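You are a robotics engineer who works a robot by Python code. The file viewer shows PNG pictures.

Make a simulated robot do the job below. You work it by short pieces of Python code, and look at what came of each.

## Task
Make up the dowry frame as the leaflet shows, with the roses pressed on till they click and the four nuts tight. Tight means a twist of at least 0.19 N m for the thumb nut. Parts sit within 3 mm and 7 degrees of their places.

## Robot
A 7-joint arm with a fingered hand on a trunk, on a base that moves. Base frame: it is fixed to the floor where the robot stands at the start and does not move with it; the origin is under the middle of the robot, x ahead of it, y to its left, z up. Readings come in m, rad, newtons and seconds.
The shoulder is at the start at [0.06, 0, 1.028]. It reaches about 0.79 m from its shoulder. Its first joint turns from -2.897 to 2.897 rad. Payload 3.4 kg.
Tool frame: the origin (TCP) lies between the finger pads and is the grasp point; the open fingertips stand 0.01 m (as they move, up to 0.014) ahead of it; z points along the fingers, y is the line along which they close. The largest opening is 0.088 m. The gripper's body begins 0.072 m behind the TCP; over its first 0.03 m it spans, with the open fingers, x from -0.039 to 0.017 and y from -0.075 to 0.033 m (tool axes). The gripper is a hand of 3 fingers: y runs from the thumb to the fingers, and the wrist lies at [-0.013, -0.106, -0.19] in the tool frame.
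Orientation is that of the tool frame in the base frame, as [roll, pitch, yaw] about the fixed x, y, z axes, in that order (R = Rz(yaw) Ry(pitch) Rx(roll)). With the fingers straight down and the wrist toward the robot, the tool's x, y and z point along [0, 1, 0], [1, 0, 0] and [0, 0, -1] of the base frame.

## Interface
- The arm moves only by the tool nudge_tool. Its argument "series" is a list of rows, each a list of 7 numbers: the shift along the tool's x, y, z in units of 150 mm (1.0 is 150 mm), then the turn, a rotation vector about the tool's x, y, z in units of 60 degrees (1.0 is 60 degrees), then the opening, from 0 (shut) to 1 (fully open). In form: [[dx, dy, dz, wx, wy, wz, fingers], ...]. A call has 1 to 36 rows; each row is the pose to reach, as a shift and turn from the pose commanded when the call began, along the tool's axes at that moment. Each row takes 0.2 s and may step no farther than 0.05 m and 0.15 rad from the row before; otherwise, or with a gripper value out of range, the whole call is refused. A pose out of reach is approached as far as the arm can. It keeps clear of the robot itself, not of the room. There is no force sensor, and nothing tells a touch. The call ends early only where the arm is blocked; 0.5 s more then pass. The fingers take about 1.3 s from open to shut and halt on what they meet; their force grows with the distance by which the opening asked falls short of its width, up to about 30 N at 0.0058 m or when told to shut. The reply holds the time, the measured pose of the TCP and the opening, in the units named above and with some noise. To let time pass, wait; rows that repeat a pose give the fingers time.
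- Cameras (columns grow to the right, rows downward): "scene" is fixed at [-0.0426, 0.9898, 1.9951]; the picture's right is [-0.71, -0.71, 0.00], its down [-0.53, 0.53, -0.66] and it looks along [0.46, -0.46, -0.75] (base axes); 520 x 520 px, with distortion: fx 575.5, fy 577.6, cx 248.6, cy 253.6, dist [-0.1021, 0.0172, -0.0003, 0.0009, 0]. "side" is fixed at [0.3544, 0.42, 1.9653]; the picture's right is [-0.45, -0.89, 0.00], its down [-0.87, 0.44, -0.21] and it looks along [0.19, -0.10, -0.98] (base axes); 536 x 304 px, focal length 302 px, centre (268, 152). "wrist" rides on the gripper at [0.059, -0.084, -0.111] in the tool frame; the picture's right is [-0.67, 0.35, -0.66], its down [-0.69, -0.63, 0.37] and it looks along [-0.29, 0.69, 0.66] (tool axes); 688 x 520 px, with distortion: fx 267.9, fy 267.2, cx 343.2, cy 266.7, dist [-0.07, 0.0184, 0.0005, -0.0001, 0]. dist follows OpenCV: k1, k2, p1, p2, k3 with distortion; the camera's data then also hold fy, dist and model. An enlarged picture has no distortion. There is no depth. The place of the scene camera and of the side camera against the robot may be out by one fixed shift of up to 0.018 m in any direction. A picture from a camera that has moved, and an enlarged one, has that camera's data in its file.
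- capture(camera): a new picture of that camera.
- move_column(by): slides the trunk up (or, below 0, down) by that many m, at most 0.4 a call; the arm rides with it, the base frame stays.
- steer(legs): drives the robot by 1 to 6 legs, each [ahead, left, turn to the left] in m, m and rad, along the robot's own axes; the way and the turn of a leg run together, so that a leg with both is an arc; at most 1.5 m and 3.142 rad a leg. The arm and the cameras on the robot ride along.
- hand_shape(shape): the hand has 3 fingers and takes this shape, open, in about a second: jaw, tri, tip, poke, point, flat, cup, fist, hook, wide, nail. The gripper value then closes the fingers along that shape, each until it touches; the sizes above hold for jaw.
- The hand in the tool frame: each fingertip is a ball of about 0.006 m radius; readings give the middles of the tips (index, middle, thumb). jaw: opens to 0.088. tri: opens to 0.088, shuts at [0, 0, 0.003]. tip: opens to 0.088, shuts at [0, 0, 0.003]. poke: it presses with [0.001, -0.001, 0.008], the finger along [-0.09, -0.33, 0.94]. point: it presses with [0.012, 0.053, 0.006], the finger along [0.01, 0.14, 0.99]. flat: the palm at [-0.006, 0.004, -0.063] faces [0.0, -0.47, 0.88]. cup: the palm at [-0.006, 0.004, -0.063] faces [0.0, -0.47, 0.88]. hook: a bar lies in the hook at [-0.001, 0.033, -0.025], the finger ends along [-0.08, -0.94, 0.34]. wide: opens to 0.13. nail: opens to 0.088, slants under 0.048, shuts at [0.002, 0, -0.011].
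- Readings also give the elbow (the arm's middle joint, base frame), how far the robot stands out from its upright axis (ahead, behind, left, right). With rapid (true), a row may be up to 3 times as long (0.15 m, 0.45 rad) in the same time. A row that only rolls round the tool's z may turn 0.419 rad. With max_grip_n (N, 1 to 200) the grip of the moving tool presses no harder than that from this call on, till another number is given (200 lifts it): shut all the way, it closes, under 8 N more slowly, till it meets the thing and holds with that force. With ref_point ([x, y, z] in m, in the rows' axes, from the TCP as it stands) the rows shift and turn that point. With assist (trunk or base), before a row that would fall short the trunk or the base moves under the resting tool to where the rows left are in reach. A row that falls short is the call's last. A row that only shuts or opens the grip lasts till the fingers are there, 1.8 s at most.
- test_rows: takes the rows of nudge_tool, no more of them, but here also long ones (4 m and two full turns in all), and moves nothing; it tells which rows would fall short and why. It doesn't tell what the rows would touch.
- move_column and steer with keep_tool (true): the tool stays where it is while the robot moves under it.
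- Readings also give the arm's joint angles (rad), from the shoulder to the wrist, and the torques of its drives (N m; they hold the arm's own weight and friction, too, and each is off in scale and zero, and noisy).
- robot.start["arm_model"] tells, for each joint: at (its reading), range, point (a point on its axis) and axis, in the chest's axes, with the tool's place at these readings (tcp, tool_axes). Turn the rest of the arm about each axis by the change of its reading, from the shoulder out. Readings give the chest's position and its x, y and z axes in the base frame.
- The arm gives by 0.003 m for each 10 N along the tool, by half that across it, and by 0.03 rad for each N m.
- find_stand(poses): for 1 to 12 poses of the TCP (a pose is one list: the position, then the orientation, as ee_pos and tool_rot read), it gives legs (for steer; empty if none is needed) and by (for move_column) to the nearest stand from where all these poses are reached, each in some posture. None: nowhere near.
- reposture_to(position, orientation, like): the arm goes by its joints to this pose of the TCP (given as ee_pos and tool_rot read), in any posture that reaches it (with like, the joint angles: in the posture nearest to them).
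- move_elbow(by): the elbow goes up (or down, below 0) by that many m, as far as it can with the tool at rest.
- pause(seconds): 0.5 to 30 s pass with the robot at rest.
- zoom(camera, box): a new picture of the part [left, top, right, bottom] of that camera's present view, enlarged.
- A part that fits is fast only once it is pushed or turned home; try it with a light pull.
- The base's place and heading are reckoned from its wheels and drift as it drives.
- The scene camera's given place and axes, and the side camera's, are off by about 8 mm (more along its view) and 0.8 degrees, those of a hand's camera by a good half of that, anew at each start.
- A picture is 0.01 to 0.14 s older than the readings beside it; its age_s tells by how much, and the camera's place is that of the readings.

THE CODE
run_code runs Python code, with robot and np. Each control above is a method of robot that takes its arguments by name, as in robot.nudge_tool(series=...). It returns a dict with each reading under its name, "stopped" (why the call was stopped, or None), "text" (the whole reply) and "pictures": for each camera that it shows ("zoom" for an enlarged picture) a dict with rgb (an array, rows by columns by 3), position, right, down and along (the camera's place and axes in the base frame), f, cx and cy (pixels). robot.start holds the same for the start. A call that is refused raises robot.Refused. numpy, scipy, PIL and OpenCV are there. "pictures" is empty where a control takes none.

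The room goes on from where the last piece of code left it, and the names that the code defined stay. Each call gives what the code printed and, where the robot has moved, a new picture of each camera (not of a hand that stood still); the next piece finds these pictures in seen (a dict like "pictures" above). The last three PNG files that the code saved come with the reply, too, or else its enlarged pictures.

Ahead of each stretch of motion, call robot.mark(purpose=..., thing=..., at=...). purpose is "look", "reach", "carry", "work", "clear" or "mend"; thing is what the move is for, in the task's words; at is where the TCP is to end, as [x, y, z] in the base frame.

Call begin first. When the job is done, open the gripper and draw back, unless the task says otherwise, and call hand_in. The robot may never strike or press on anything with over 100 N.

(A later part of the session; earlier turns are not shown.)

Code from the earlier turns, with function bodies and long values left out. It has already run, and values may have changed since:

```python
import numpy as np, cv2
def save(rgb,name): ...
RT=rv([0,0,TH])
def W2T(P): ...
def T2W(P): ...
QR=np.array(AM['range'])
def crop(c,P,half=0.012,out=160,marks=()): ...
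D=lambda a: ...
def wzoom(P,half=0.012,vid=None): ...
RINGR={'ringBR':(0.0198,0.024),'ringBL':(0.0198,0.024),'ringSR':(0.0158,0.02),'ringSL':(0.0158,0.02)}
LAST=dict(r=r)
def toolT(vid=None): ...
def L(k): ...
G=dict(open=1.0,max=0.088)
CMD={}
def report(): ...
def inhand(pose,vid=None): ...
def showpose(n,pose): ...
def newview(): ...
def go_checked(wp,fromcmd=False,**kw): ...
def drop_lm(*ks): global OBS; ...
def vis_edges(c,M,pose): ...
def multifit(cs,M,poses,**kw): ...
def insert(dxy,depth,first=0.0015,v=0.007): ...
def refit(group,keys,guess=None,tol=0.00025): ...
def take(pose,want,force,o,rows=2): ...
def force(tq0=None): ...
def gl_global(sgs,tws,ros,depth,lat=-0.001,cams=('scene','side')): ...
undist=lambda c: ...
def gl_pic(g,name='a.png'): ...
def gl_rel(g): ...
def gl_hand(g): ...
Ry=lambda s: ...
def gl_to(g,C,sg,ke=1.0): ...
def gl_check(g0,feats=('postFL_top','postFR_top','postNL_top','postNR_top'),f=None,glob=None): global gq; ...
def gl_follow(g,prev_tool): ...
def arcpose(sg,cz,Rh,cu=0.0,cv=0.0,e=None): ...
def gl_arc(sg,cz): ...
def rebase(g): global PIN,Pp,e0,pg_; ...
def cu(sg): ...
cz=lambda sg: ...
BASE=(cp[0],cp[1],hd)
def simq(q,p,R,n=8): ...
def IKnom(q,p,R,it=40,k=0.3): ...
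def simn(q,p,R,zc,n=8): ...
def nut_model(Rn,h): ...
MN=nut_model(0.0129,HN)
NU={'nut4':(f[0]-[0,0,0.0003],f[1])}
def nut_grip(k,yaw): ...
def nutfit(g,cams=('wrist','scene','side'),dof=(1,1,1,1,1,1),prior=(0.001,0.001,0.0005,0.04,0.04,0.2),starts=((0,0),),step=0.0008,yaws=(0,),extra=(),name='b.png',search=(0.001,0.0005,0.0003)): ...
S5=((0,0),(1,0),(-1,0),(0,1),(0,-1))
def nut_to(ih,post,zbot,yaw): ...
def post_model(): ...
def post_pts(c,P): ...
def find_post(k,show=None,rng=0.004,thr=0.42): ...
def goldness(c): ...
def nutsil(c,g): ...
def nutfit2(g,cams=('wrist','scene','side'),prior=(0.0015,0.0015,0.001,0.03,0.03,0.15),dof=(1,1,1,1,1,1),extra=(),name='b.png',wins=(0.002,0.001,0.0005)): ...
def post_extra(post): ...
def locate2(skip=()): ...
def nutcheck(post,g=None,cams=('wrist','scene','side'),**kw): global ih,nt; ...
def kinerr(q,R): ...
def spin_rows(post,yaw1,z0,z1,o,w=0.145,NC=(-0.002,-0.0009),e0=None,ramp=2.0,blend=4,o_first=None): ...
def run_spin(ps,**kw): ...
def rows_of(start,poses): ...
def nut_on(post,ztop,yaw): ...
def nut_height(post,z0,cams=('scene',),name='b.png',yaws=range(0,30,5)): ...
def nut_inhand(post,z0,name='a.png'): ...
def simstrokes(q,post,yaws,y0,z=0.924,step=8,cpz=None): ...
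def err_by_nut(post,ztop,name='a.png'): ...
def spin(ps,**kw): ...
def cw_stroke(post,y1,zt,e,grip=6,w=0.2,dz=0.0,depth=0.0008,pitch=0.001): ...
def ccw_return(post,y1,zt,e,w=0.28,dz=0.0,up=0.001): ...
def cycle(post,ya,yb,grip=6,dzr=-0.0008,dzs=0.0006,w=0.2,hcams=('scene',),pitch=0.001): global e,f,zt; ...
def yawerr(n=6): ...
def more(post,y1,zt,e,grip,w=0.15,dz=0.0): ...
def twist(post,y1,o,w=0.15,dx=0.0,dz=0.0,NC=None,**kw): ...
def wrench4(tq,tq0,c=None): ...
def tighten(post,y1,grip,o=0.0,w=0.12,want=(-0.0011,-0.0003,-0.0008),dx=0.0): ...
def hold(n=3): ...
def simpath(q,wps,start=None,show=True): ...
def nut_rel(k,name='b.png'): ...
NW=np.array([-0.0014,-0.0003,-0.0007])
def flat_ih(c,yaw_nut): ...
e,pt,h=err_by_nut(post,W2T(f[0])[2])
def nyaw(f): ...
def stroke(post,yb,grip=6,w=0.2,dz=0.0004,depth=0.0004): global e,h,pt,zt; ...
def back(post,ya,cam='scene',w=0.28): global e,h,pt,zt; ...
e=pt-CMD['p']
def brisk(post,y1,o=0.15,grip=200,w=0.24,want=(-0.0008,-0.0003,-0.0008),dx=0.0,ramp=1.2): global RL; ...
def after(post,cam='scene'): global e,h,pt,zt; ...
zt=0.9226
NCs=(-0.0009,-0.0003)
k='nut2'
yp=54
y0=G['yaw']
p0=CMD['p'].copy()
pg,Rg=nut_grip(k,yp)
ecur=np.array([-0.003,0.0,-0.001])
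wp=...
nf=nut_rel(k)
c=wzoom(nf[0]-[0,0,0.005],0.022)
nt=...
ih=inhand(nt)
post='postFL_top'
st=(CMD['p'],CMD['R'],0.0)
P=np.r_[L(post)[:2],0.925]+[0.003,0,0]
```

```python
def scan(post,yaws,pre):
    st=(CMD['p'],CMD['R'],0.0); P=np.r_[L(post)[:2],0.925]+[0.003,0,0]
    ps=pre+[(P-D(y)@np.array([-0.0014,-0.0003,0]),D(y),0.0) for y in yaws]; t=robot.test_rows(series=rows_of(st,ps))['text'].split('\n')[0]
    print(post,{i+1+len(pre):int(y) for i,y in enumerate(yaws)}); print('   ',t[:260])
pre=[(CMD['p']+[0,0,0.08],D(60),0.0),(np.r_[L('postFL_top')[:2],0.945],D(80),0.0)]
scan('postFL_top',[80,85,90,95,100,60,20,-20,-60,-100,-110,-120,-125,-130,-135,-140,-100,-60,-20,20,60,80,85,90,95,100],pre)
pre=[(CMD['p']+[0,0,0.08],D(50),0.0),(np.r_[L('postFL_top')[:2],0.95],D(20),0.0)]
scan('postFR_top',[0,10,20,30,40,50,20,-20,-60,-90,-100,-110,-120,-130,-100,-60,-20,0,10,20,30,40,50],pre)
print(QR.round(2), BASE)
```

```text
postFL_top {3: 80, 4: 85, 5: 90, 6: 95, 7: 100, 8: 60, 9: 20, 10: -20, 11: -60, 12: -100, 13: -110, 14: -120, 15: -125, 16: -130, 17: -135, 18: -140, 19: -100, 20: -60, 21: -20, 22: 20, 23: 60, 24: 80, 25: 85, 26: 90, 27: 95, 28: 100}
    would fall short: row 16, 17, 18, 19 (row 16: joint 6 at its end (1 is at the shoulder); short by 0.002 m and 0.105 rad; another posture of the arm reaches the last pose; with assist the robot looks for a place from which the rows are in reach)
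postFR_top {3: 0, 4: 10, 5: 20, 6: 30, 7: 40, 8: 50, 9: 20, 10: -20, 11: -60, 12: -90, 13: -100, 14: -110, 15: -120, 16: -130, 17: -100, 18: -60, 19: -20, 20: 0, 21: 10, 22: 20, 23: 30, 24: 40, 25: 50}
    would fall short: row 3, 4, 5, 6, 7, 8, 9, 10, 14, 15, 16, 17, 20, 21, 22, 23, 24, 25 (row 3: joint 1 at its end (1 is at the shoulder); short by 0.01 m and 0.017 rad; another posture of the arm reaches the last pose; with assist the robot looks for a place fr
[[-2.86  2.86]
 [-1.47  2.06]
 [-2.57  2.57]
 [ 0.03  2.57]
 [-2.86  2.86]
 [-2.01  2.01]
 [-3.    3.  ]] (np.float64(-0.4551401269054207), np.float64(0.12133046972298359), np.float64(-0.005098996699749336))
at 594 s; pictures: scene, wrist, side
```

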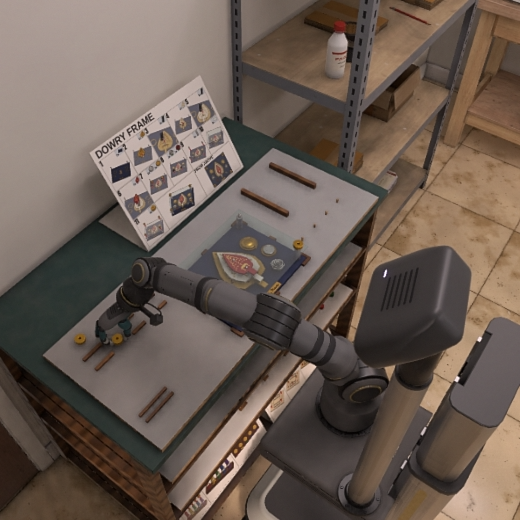

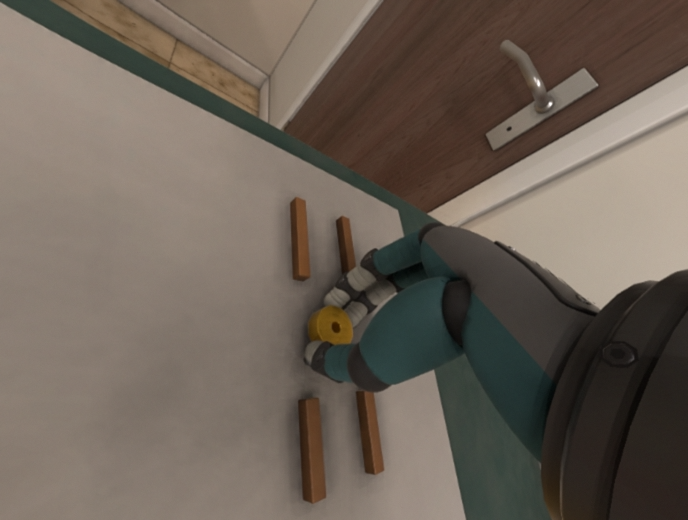

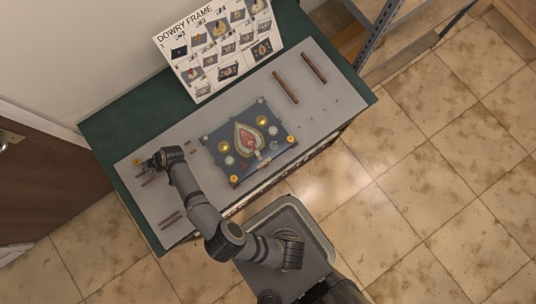

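```python
post='postFL_top'; ya=96; ih=flat_ih([-0.0014,-0.0003,0.0],12)
pn,Rn=nut_to(ih,post,0.9232,ya); p0=CMD['p'].copy(); ecur=np.array([-0.003,-0.0003,-0.0018])
robot.mark(purpose='carry',thing='thumb nut',at=list(T2W(pn-[0,0,0.009])))
wp=[(p0+[0,0,0.03],D(56),None),(np.array([0.10,0.27,0.955]),D(68),None),(pn-ecur+[0.0,0.025,0.02],D(ya-6),None),(pn-ecur,Rn,None)]
go_checked(wp,fromcmd=True,v=0.035,w=0.13); G['yaw']=ya
d=nutcheck(post)
```

```text
t 596.8 tool [0.09   0.1226 0.938 ] yaw 95.82 z [-0.001 -0.001 -1.   ] | err mm [-3.71  0.1   0.04] mrad [-1.6  1.6 -3.1] gap 0.0191 q [ 2.87 -1.    1.98  0.87  1.47  2.   -2.03] tips [[0.0047, 0.0139, 0.0034], [-0.0091, 0.014, 0.003], [0.0, -0.0174, 0.0019]]
t 596.8 tool [0.0901 0.1226 0.938 ] yaw 95.78 z [-0.001 -0.001 -1.   ] | err mm [-3.58  0.13  0.02] mrad [-1.5  1.8 -3.8] gap 0.0191 q [ 2.87 -1.    1.98  0.87  1.47  2.   -2.03] tips [[0.0047, 0.0139, 0.0034], [-0.0091, 0.014, 0.003], [0.0, -0.0174, 0.0019]]
scores [0.73] of [np.float64(0.73), np.float64(0.7), np.float64(0.68), np.float64(0.72), np.float64(0.69), np.float64(0.71), np.float64(0.72), np.float64(0.69), np.float64(0.68), np.float64(0.72), np.float64(0.71), np.float64(0.71), np.float64(0.71), np.float64(0.71), np.float64(0.67)]
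outline points [26, 25] nut [0.0916 0.1224 0.9381] axis 51.97 normal [-0.009  0.025  1.   ]
tips rel (u,v,z) mm [[-7.6, 13.6, -3.5], [6.1, 15.0, -3.1], [0.2, -17.1, -1.9]] radii [15.5 16.2 17.1] | centre in tool [-1.48 -0.36 -0.06]
boss - post top [-0.37  0.06  6.12] boss above glass 15.38
at 597 s; pictures: scene, wrist, side, a.png, b.png
```

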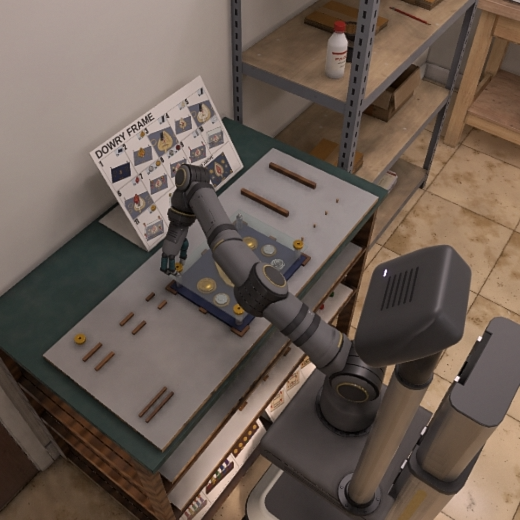

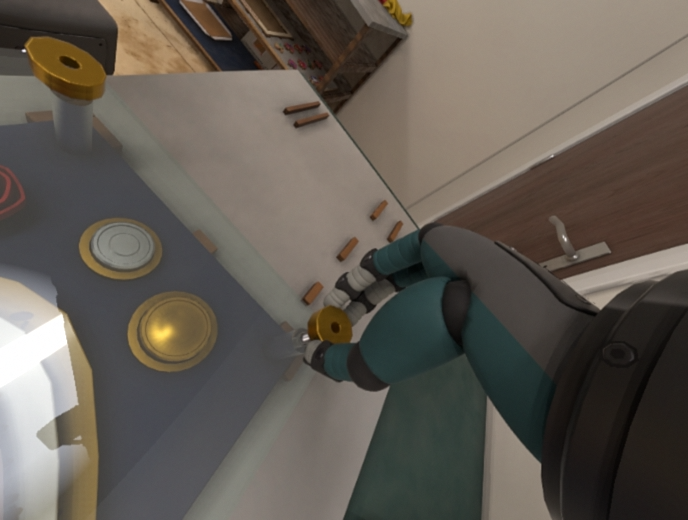

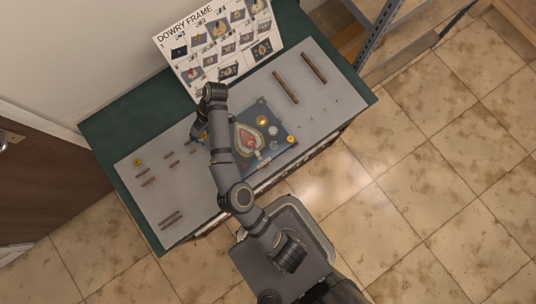

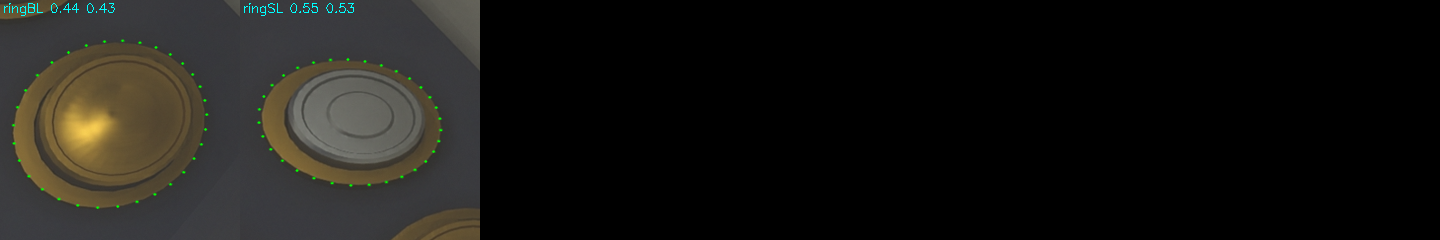

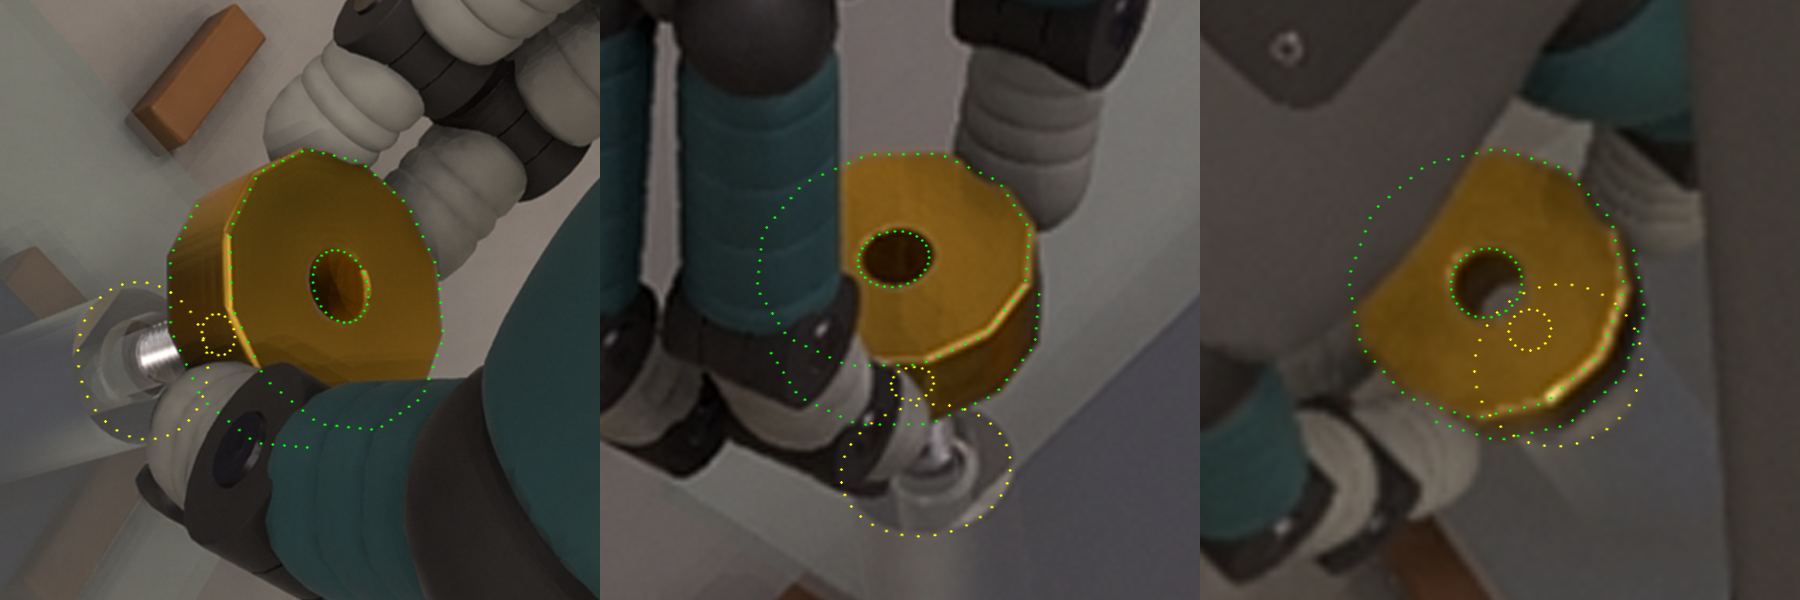

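```python
tq0=np.array(LAST['r']['joint torques'])
insert([0.0004,0.0],0.0061+0.0053+0.0011); d=nutcheck(post,g=(nt[0]-[0,0,0.0114],nt[1])); force(tq0)
```

```text
t 597.8 tool [0.0908 0.1235 0.9243] yaw 95.79 z [ 0. -0. -1.] | err mm [-3.25  1.   -1.18] mrad [-0.6  0.7 -3.6] gap 0.0194 q [ 2.86 -1.02  1.98  0.89  1.46  1.98 -2.05] tips [[0.0057, 0.0152, 0.0031], [-0.0091, 0.014, 0.003], [0.0022, -0.0178, 0.0033]]
scores [0.71] of [np.float64(0.68), np.float64(0.71), np.float64(0.71), np.float64(0.12), np.float64(0.49), np.float64(0.29), np.float64(0.71), np.float64(0.71), np.float64(0.7), np.float64(0.08), np.float64(0.54), np.float64(0.57), np.float64(0.69), np.float64(0.69), np.float64(0.69)]
outline points [7, 12] nut [0.0906 0.1221 0.9261] axis 49.17 normal [0.019 0.032 0.999]
tips rel (u,v,z) mm [[-7.0, 16.0, -4.9], [7.9, 16.3, -4.8], [-0.2, -16.5, -5.1]] radii [17.4 18.1 16.5] | centre in tool [ 0.37 -1.39 -1.82]
boss - post top [-1.74 -0.37 -5.8 ] boss above glass 3.44
force on tool [-0.7  0.5  1.5] moment [0.18 0.21 0.05] dtq [ 0.19 -0.53 -0.27  0.2  -0.2  -0.51 -0.12]
at 598 s; pictures: scene, wrist, side, a.png, b.png
```

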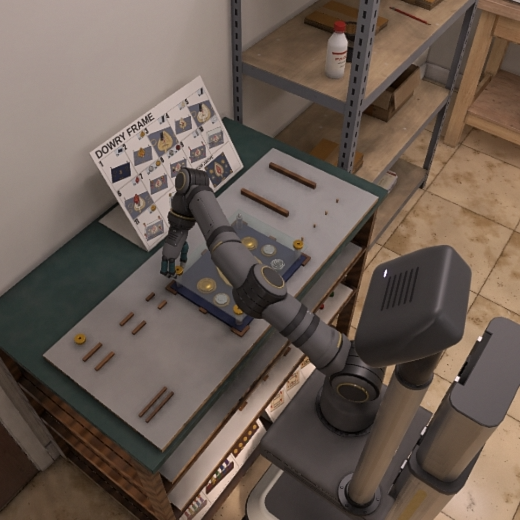

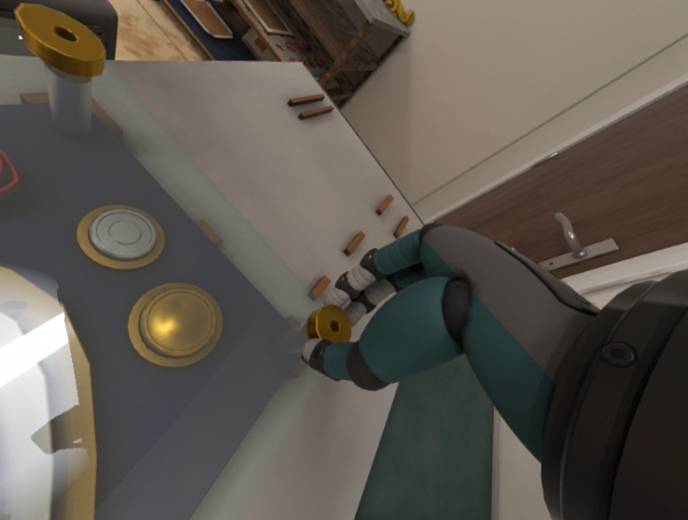

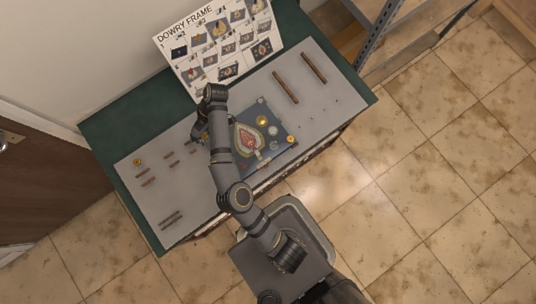

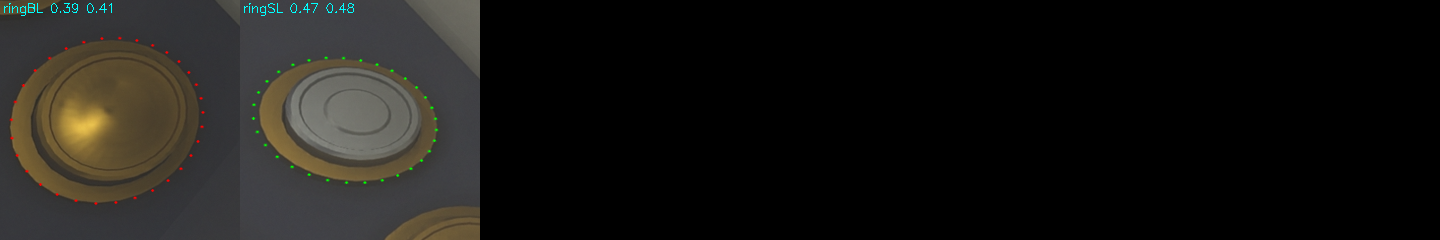

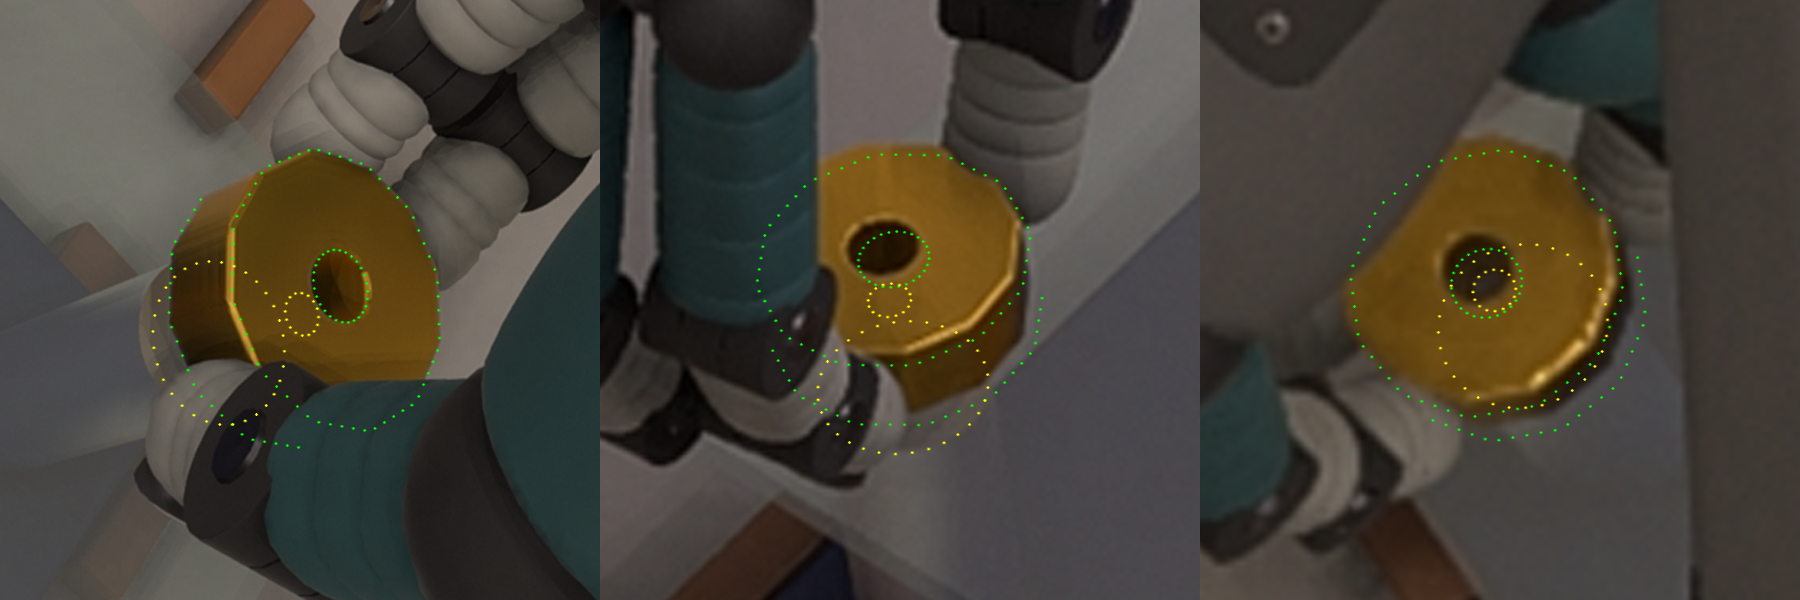

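```python
drop_lm(post); f=nut_height(post,0.9266,cams=('scene','side')); zt=W2T(f[0])[2]; e,pt,h=err_by_nut(post,zt); print(zt)
```

```text
scores [0.64 0.83] of [np.float64(1.46), np.float64(1.46), np.float64(1.38), np.float64(1.47), np.float64(1.46), np.float64(1.46), np.float64(1.47), np.float64(1.46), np.float64(1.47), np.float64(1.47), np.float64(1.45), np.float64(1.42)]
nut [0.092  0.122  0.9267] axis 19.51 normal [0. 0. 1.]
scores [0.72] of [np.float64(0.48), np.float64(0.14), np.float64(0.72), np.float64(0.09), np.float64(0.43), np.float64(0.52), np.float64(0.14), np.float64(0.65), np.float64(0.13), np.float64(0.24), np.float64(0.51), np.float64(0.15), np.float64(0.72), np.float64(0.09), np.float64(0.69)]
nut in tool [-0.53 -0.11  0.19] nut yaw mod 30 20.3
true tool [0.0915 0.1221 0.9269] err [-2.53 -0.41  1.42]
0.9267318788694081
at 598 s; pictures: b.png, a.png
```

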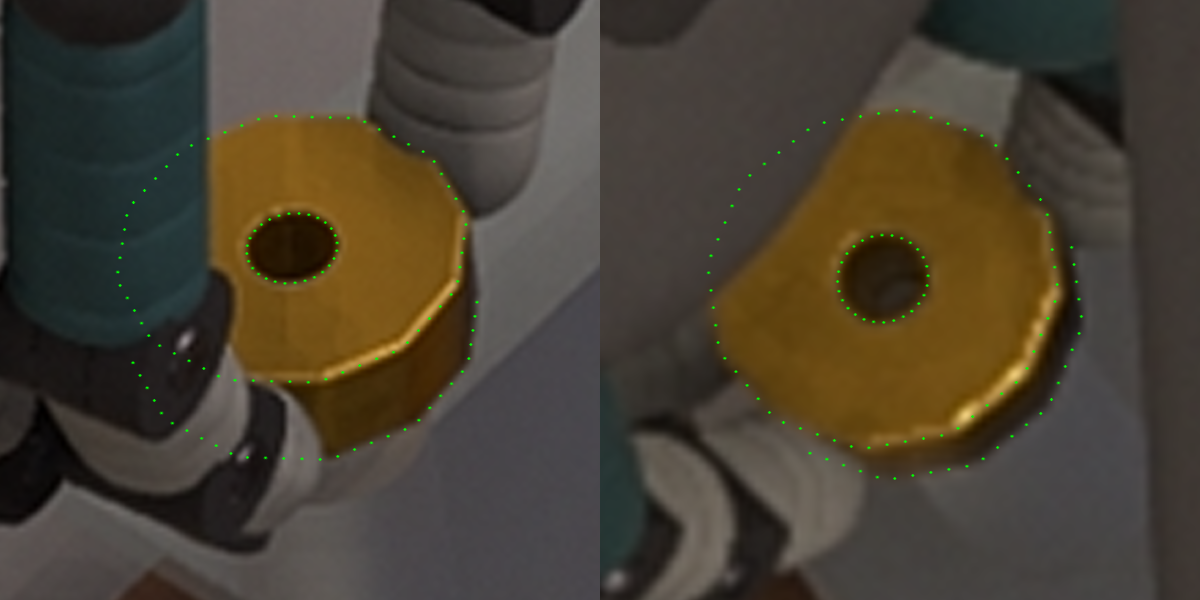

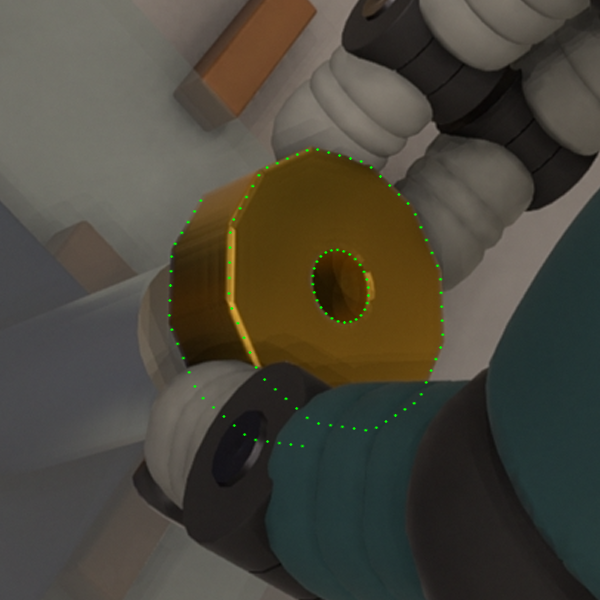

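```python
robot.mark(purpose='work',thing='thumb nut',at=list(T2W(np.r_[L(post)[:2],0.922])))
NCs=(-0.0012,-0.0003); yb=-120; TURN=[]; YN=[20.0]
ps,Qs,d0=spin_rows(post,yb,pt[2]-0.0004,pt[2]-0.0010,0.0,e0=e,w=0.17,blend=4,NC=NCs); print(len(ps),d0*1000)
dev=np.array([(pp+RR@np.r_[NCs,0])-np.r_[L(post)[:2],zt] for pp,RR,o in ps])*1000; print(dev[::3].round(1)); print(Qs[::4].round(2))
assert np.ptp(dev,axis=0).max()<5
run_spin(ps,max_grip_n=6); newview(); refit('board',list(RINGR)); report()
h,f=nut_inhand(post,zt-0.0006,'b.png'); lag=(nyaw(f)-(YN[-1]-216)+8)%30-8; TURN.append(216-lag); YN.append(nyaw(f)); zt-=0.001*TURN[-1]/360
p,R=toolT(); pt=np.r_[L(post)[:2],zt]-R@h[0]; e=pt-CMD['p']; print('lag',lag,'err',e*1000,LAST['r']['joint torques'],LAST['r']['elbow'])
for cam in('scene','side'):
    try: g=nut_height(post,zt,cams=(cam,),name='c.png' if cam=='scene' else 'a.png',yaws=(YN[-1],)); print('height',W2T(g[0])[2].round(5),'counted',round(zt,5))
    except ValueError: print('hidden')
```

```text
24 [ 0.68078139 -0.11837279  0.40009342]
[[ 3.   0.3 -1.4]
 [ 2.5  0.6 -1.8]
 [ 2.5  0.7 -2. ]
 [ 2.6  0.8 -2.2]
 [ 2.7  0.8 -2.2]
 [ 2.8  0.8 -2.2]
 [ 2.9  0.9 -2.2]
 [ 2.8  1.  -2.2]]
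[[ 2.84 -1.    1.96  0.95  1.46  1.96 -2.03]
 [ 2.5  -0.86  1.77  1.44  1.49  1.58 -1.69]
 [ 2.15 -0.91  1.51  1.73  1.49  1.22 -1.16]
 [ 2.   -1.16  1.34  1.75  1.34  1.09 -0.35]
 [ 2.09 -1.39  1.24  1.51  1.09  1.34  0.5 ]
 [ 2.36 -1.42  1.21  1.05  0.96  1.79  1.22]]
t 603.1 tool [0.0933 0.1206 0.9236] yaw -119.74 z [-0.002 -0.007 -1.   ] | err mm [-2.44 -1.44 -1.08] mrad [-7.7  5.2  1.1] gap 0.0179 q [ 2.59 -1.23  1.64  0.62  0.65  2.01  1.78] tips [[0.0062, 0.0151, 0.0024], [-0.0094, 0.0147, 0.0038], [0.0007, -0.0183, 0.0031]]
scores [0.72] of [np.float64(0.72), np.float64(0.71), np.float64(0.71), np.float64(0.71), np.float64(0.72), np.float64(0.62), np.float64(0.63), np.float64(0.64), np.float64(0.66), np.float64(0.68), np.float64(0.62), np.float64(0.64), np.float64(0.59), np.float64(0.72), np.float64(0.67)]
nut in tool [-2.19  0.24 -1.07] nut yaw mod 30 29.0
lag 14.965652097224222 err [-1.65629732 -0.86218201  0.44516885] [0.18, 11.94, -2.65, -1.57, 0.17, 0.76, -0.11] [0.4291, 0.5571, 1.0303]
scores [0.18] of [np.float64(0.18), np.float64(0.17)]
nut [0.0921 0.122  0.926 ] axis 25.85 normal [0. 0. 1.]
height 0.92599 counted 0.92617
scores [0.49] of [np.float64(0.48), np.float64(0.49)]
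nut [0.0921 0.122  0.9268] axis 28.41 normal [0. 0. 1.]
height 0.9268 counted 0.92617
at 603 s; pictures: scene, wrist, side, b.png, c.png, a.png
```

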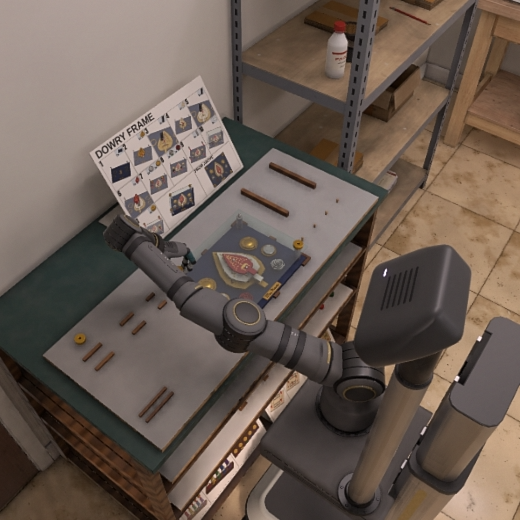

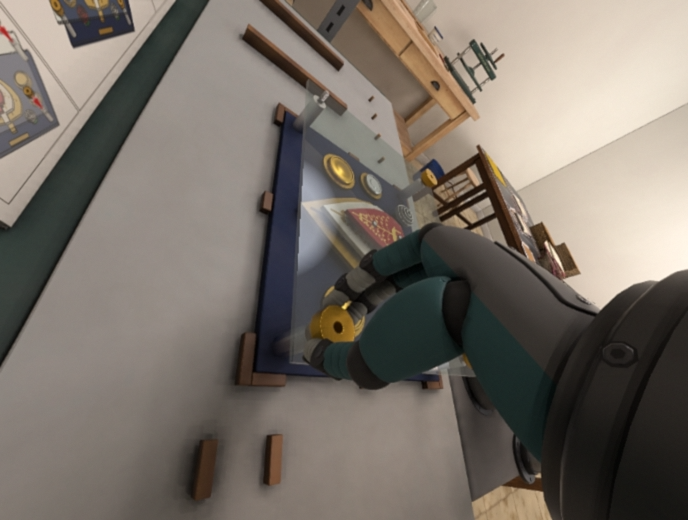

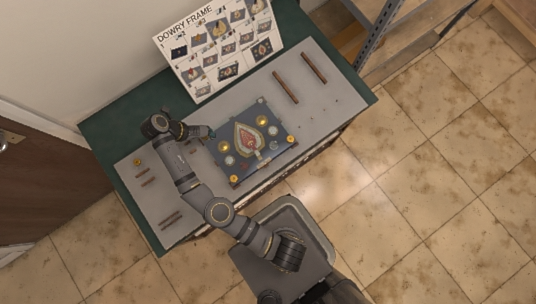

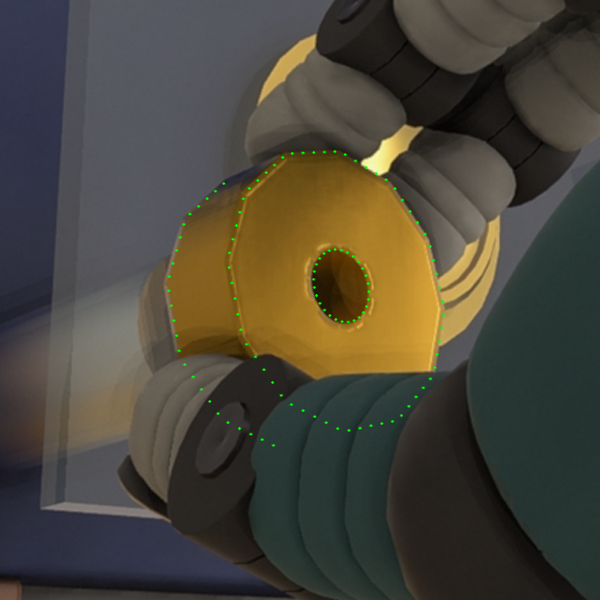

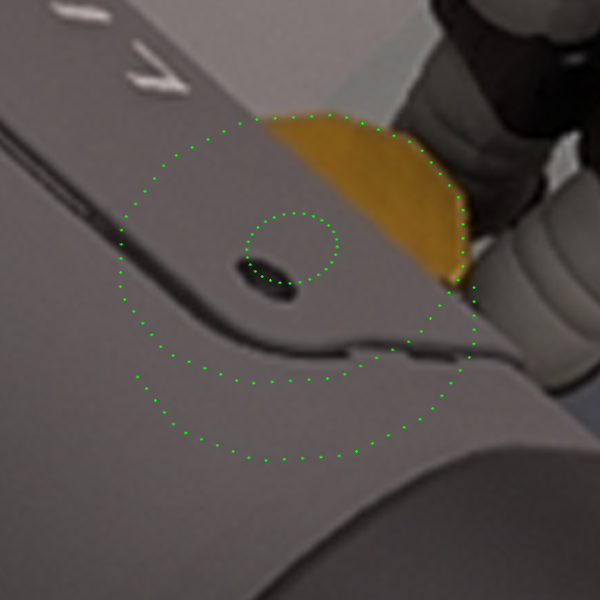

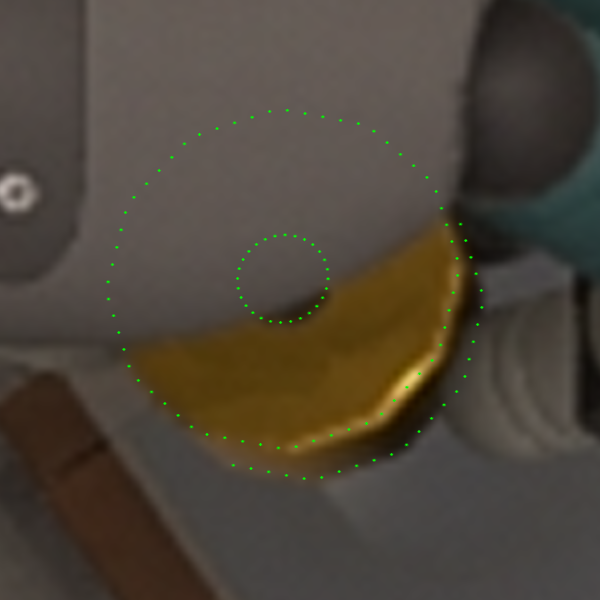

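```python
print(W2T(np.array(LAST['r']['elbow'])).round(3))
back(post,95); print(W2T(np.array(LAST['r']['elbow'])).round(3))
stroke(post,-120); print(W2T(np.array(LAST['r']['elbow'])).round(3))
```

```text
[-0.164  0.217  1.032]
t 608.0 tool [0.0909 0.122  0.9245] yaw 94.87 z [ 0.005  0.008 -1.   ] | err mm [-1.36 -0.69 -1.08] mrad [-0.3 -1.6 -1.7] gap 0.0364 q [ 2.86 -0.98  2.05  0.93  1.4   1.94 -2.06] tips [[0.0051, 0.0239, 0.0047], [-0.0101, 0.0248, 0.004], [0.0006, -0.0264, 0.0025]]
scores [0.91] of [np.float64(0.91), np.float64(0.91), np.float64(0.9), np.float64(0.9), np.float64(0.9), np.float64(0.83), np.float64(0.84), np.float64(0.83), np.float64(0.85), np.float64(0.81), np.float64(0.89), np.float64(0.89), np.float64(0.85), np.float64(0.88), np.float64(0.89)]
nut in tool [-1.85  0.75 -1.09] nut yaw mod 30 27.6
err [-1.99 -1.55 -0.48] yaw change -1.4
scores [0.79] of [np.float64(0.79), np.float64(0.79)]
nut [0.092  0.122  0.9258] axis 31.35 normal [0. 0. 1.]
height 0.92581 counted 0.92617
[-0.166  0.146  1.081]
t 613.7 tool [0.0944 0.1217 0.9241] yaw -119.97 z [ 0.009 -0.008 -1.   ] | err mm [-0.82 -1.44 -2.17] mrad [-7.7 -8.1 -0.9] gap 0.0175 q [ 2.59 -1.21  1.7   0.62  0.6   2.    1.8 ] tips [[0.006, 0.0146, 0.0035], [-0.0097, 0.0153, 0.0029], [0.0012, -0.0173, 0.0024]]
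scores [0.69] of [np.float64(0.64), np.float64(0.67), np.float64(0.12), np.float64(0.63), np.float64(0.18), np.float64(0.69), np.float64(0.68), np.float64(0.11), np.float64(0.68), np.float64(0.2), np.float64(0.54), np.float64(0.59), np.float64(0.14), np.float64(0.45), np.float64(0.19)]
nut in tool [-2.2   0.75  0.46] nut yaw mod 30 5.2
lag 12.6 total 403 zt 0.9256 err [-0.86 -1.57 -0.15] tq [-0.86, 13.29, -2.53, -2.82, 0.35, 0.61, -0.1]
[-0.168  0.215  1.037]
at 614 s; pictures: scene, wrist, side, a.png, c.png, b.png
```

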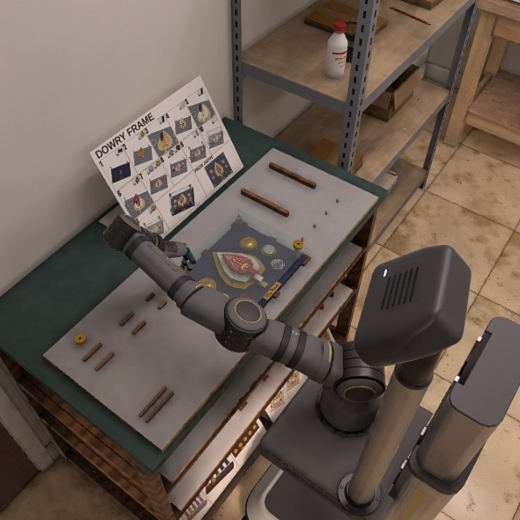

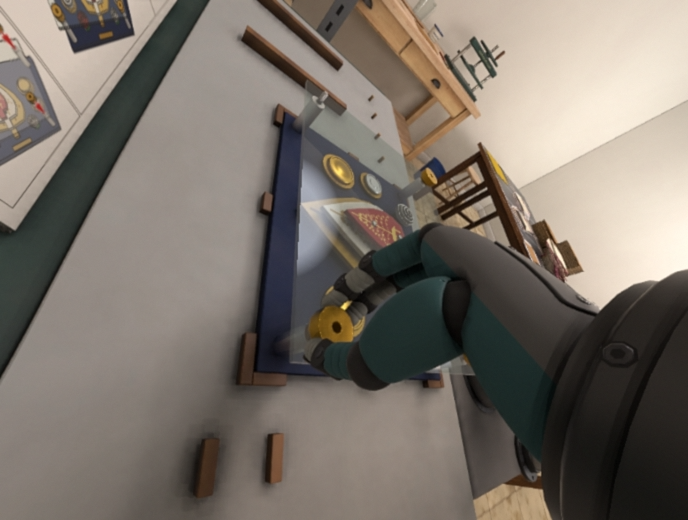

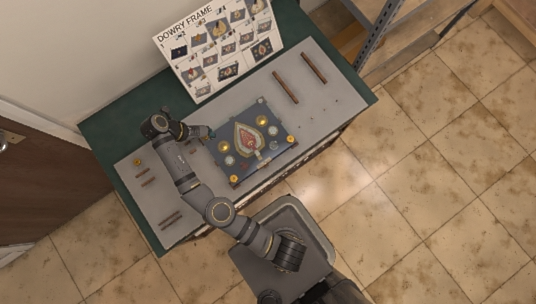

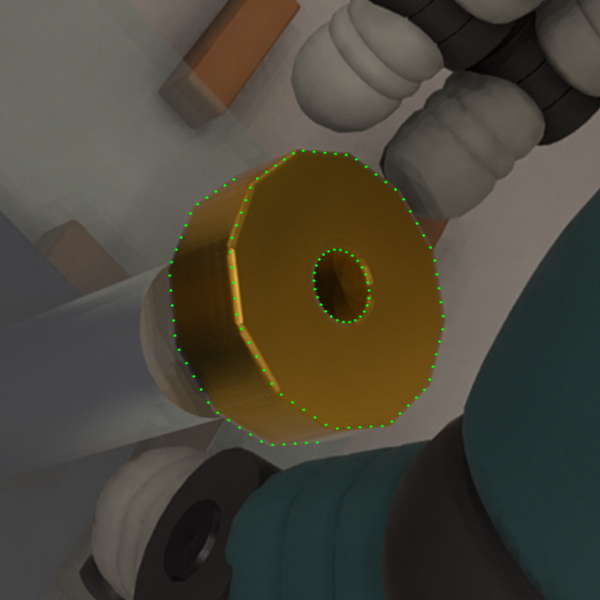

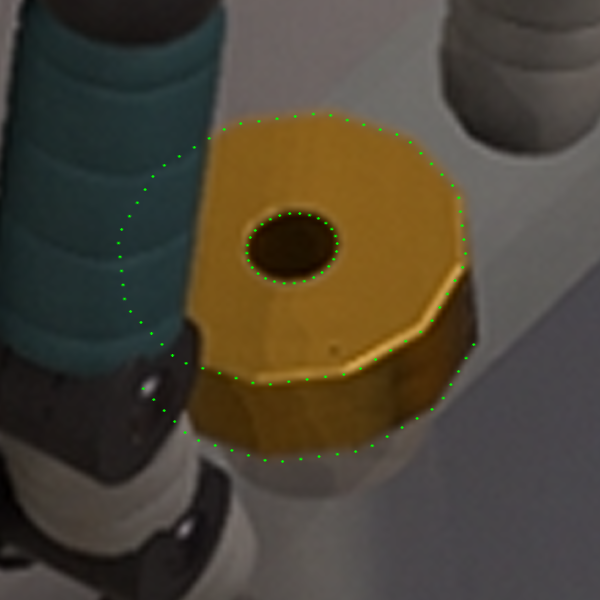

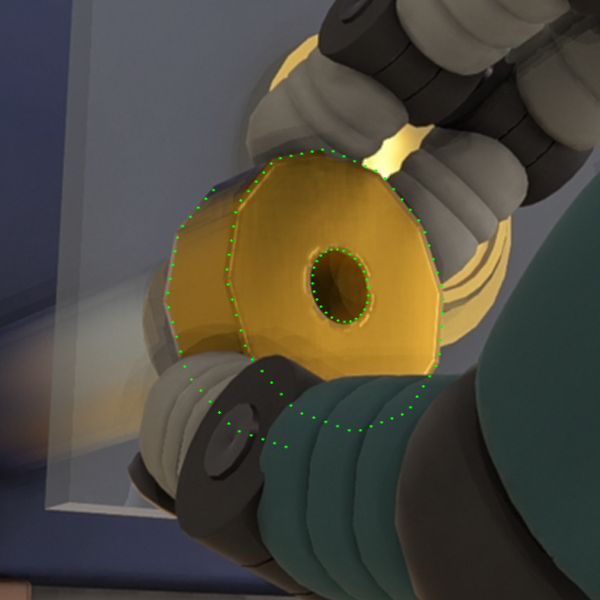

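```python
for i in range(3):
    back(post,97); stroke(post,-122)
```

```text
t 618.3 tool [0.0882 0.1232 0.9243] yaw 97.25 z [-0.011  0.006 -1.   ] | err mm [-3.26 -0.16 -1.34] mrad [-1.8  0.3  2.9] gap 0.038 q [ 2.87 -1.02  1.99  0.87  1.46  2.   -2.06] tips [[0.0059, 0.0247, 0.0036], [-0.0102, 0.0252, 0.0035], [0.0009, -0.0241, 0.0023]]
scores [0.92] of [np.float64(0.9), np.float64(0.19), np.float64(0.9), np.float64(0.88), np.float64(0.89), np.float64(0.88), np.float64(0.16), np.float64(0.92), np.float64(0.89), np.float64(0.82), np.float64(0.81), np.float64(0.53), np.float64(0.82), np.float64(0.81), np.float64(0.81)]
nut in tool [-2.57 -1.17 -0.91] nut yaw mod 30 5.7
err [-2.13 -0.51 -0.86] yaw change 0.5
scores [0.75] of [np.float64(0.75), np.float64(0.75)]
nut [0.092  0.122  0.9252] axis 6.3 normal [0. 0. 1.]
height 0.92521 counted 0.92561
t 624.3 tool [0.093  0.1219 0.9247] yaw -122.38 z [-0.    -0.001 -1.   ] | err mm [-2.27 -0.09 -1.33] mrad [-2.5  2.8 -3.1] gap 0.0185 q [ 2.66 -1.13  2.02  0.55  0.36  2.01  1.92] tips [[0.0061, 0.0138, 0.0042], [-0.0092, 0.0139, 0.0026], [0.0011, -0.0178, 0.0025]]
scores [0.71] of [np.float64(0.71), np.float64(0.68), np.float64(0.71), np.float64(0.71), np.float64(0.4), np.float64(0.64), np.float64(0.62), np.float64(0.65), np.float64(0.61), np.float64(0.42), np.float64(0.7), np.float64(0.59), np.float64(0.64), np.float64(0.67), np.float64(0.41)]
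nut in tool [-1.99  0.58  1.04] nut yaw mod 30 27.6
lag 0.9 total 622 zt 0.925 err [-1.24 -0.55 -0.01] tq [-1.34, 14.19, -2.07, -3.69, 0.23, 0.43, -0.1]
t 629.1 tool [0.0897 0.122  0.9236] yaw 97.44 z [ 0.    -0.005 -1.   ] | err mm [-2.22 -0.53 -1.28] mrad [-7.5  0.4  3.1] gap 0.0372 q [ 2.86 -1.02  1.98  0.89  1.45  2.   -2.08] tips [[0.0054, 0.0236, 0.0033], [-0.0091, 0.0246, 0.0041], [0.0001, -0.0254, 0.0024]]
scores [0.92] of [np.float64(0.9), np.float64(0.9), np.float64(0.9), np.float64(0.91), np.float64(0.9), np.float64(0.82), np.float64(0.84), np.float64(0.86), np.float64(0.83), np.float64(0.86), np.float64(0.91), np.float64(0.92), np.float64(0.84), np.float64(0.91), np.float64(0.92)]
nut in tool [-2.59 -0.01 -0.96] nut yaw mod 30 26.3
err [-2.44 -0.83 -0.83] yaw change -1.3
scores [0.77] of [np.float64(0.77), np.float64(0.76)]
nut [0.092  0.122  0.9246] axis 29.09 normal [0. 0. 1.]
height 0.92465 counted 0.92501
t 635.1 tool [0.0933 0.122  0.9229] yaw -122.0 z [-0.     0.004 -1.   ] | err mm [-2.29 -0.33 -2.48] mrad [-3.   2.8  3.7] gap 0.0165 q [ 2.68 -1.12  2.08  0.55  0.31  2.01  1.93] tips [[0.0046, 0.0157, 0.0028], [-0.0101, 0.0144, 0.0036], [0.0006, -0.0167, 0.0035]]
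scores [0.7] of [np.float64(0.7), np.float64(0.69), np.float64(0.15), np.float64(0.68), np.float64(0.23), np.float64(0.62), np.float64(0.63), np.float64(0.11), np.float64(0.6), np.float64(0.27), np.float64(0.7), np.float64(0.69), np.float64(0.14), np.float64(0.69), np.float64(0.16)]
nut in tool [-1.49  0.73  0.78] nut yaw mod 30 20.6
lag 3.3 total 837 zt 0.9244 err [-1.9  -0.46 -0.21] tq [1.32, 13.68, -2.89, -3.85, -0.42, -0.32, 0.09]
t 640.1 tool [0.091  0.1211 0.9237] yaw 96.91 z [-0.002 -0.005 -1.   ] | err mm [-1.6  -1.41 -0.78] mrad [-7.7  2.9  0.5] gap 0.0362 q [ 2.87 -1.02  2.    0.88  1.44  1.98 -2.06] tips [[0.0047, 0.0253, 0.0038], [-0.0104, 0.0256, 0.0025], [-0.001, -0.0258, 0.0031]]
scores [0.95] of [np.float64(0.92), np.float64(0.88), np.float64(0.92), np.float64(0.84), np.float64(0.92), np.float64(0.87), np.float64(0.83), np.float64(0.84), np.float64(0.56), np.float64(0.84), np.float64(0.88), np.float64(0.87), np.float64(0.88), np.float64(0.85), np.float64(0.95)]
nut in tool [-1.46  0.44  0.16] nut yaw mod 30 21.1
err [-1.94 -1.06  0.08] yaw change 0.6
scores [0.78] of [np.float64(0.78), np.float64(0.78)]
nut [0.0921 0.1221 0.9243] axis 22.13 normal [0. 0. 1.]
height 0.92434 counted 0.92441
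t 646.0 tool [0.094  0.1214 0.923 ] yaw -122.18 z [ 0.007 -0.003 -1.   ] | err mm [-1.15 -1.2  -0.9 ] mrad [-10.3  -1.7  -2.1] gap 0.0188 q [ 2.64 -1.17  1.88  0.56  0.48  2.02  1.89] tips [[0.0061, 0.0132, 0.0029], [-0.0087, 0.0155, 0.0028], [0.0004, -0.0177, 0.0021]]
scores [0.71] of [np.float64(0.7), np.float64(0.64), np.float64(0.7), np.float64(0.69), np.float64(0.4), np.float64(0.59), np.float64(0.61), np.float64(0.59), np.float64(0.61), np.float64(0.38), np.float64(0.71), np.float64(0.65), np.float64(0.71), np.float64(0.7), np.float64(0.4)]
nut in tool [-2.83  0.33  0.09] nut yaw mod 30 21.6
lag 9.5 total 1047 zt 0.9238 err [-0.47 -1.75  0.03] tq [-0.7, 13.57, -2.22, -3.46, 0.3, 0.24, -0.06]
at 646 s; pictures: scene, wrist, side, a.png, c.png, b.png
```

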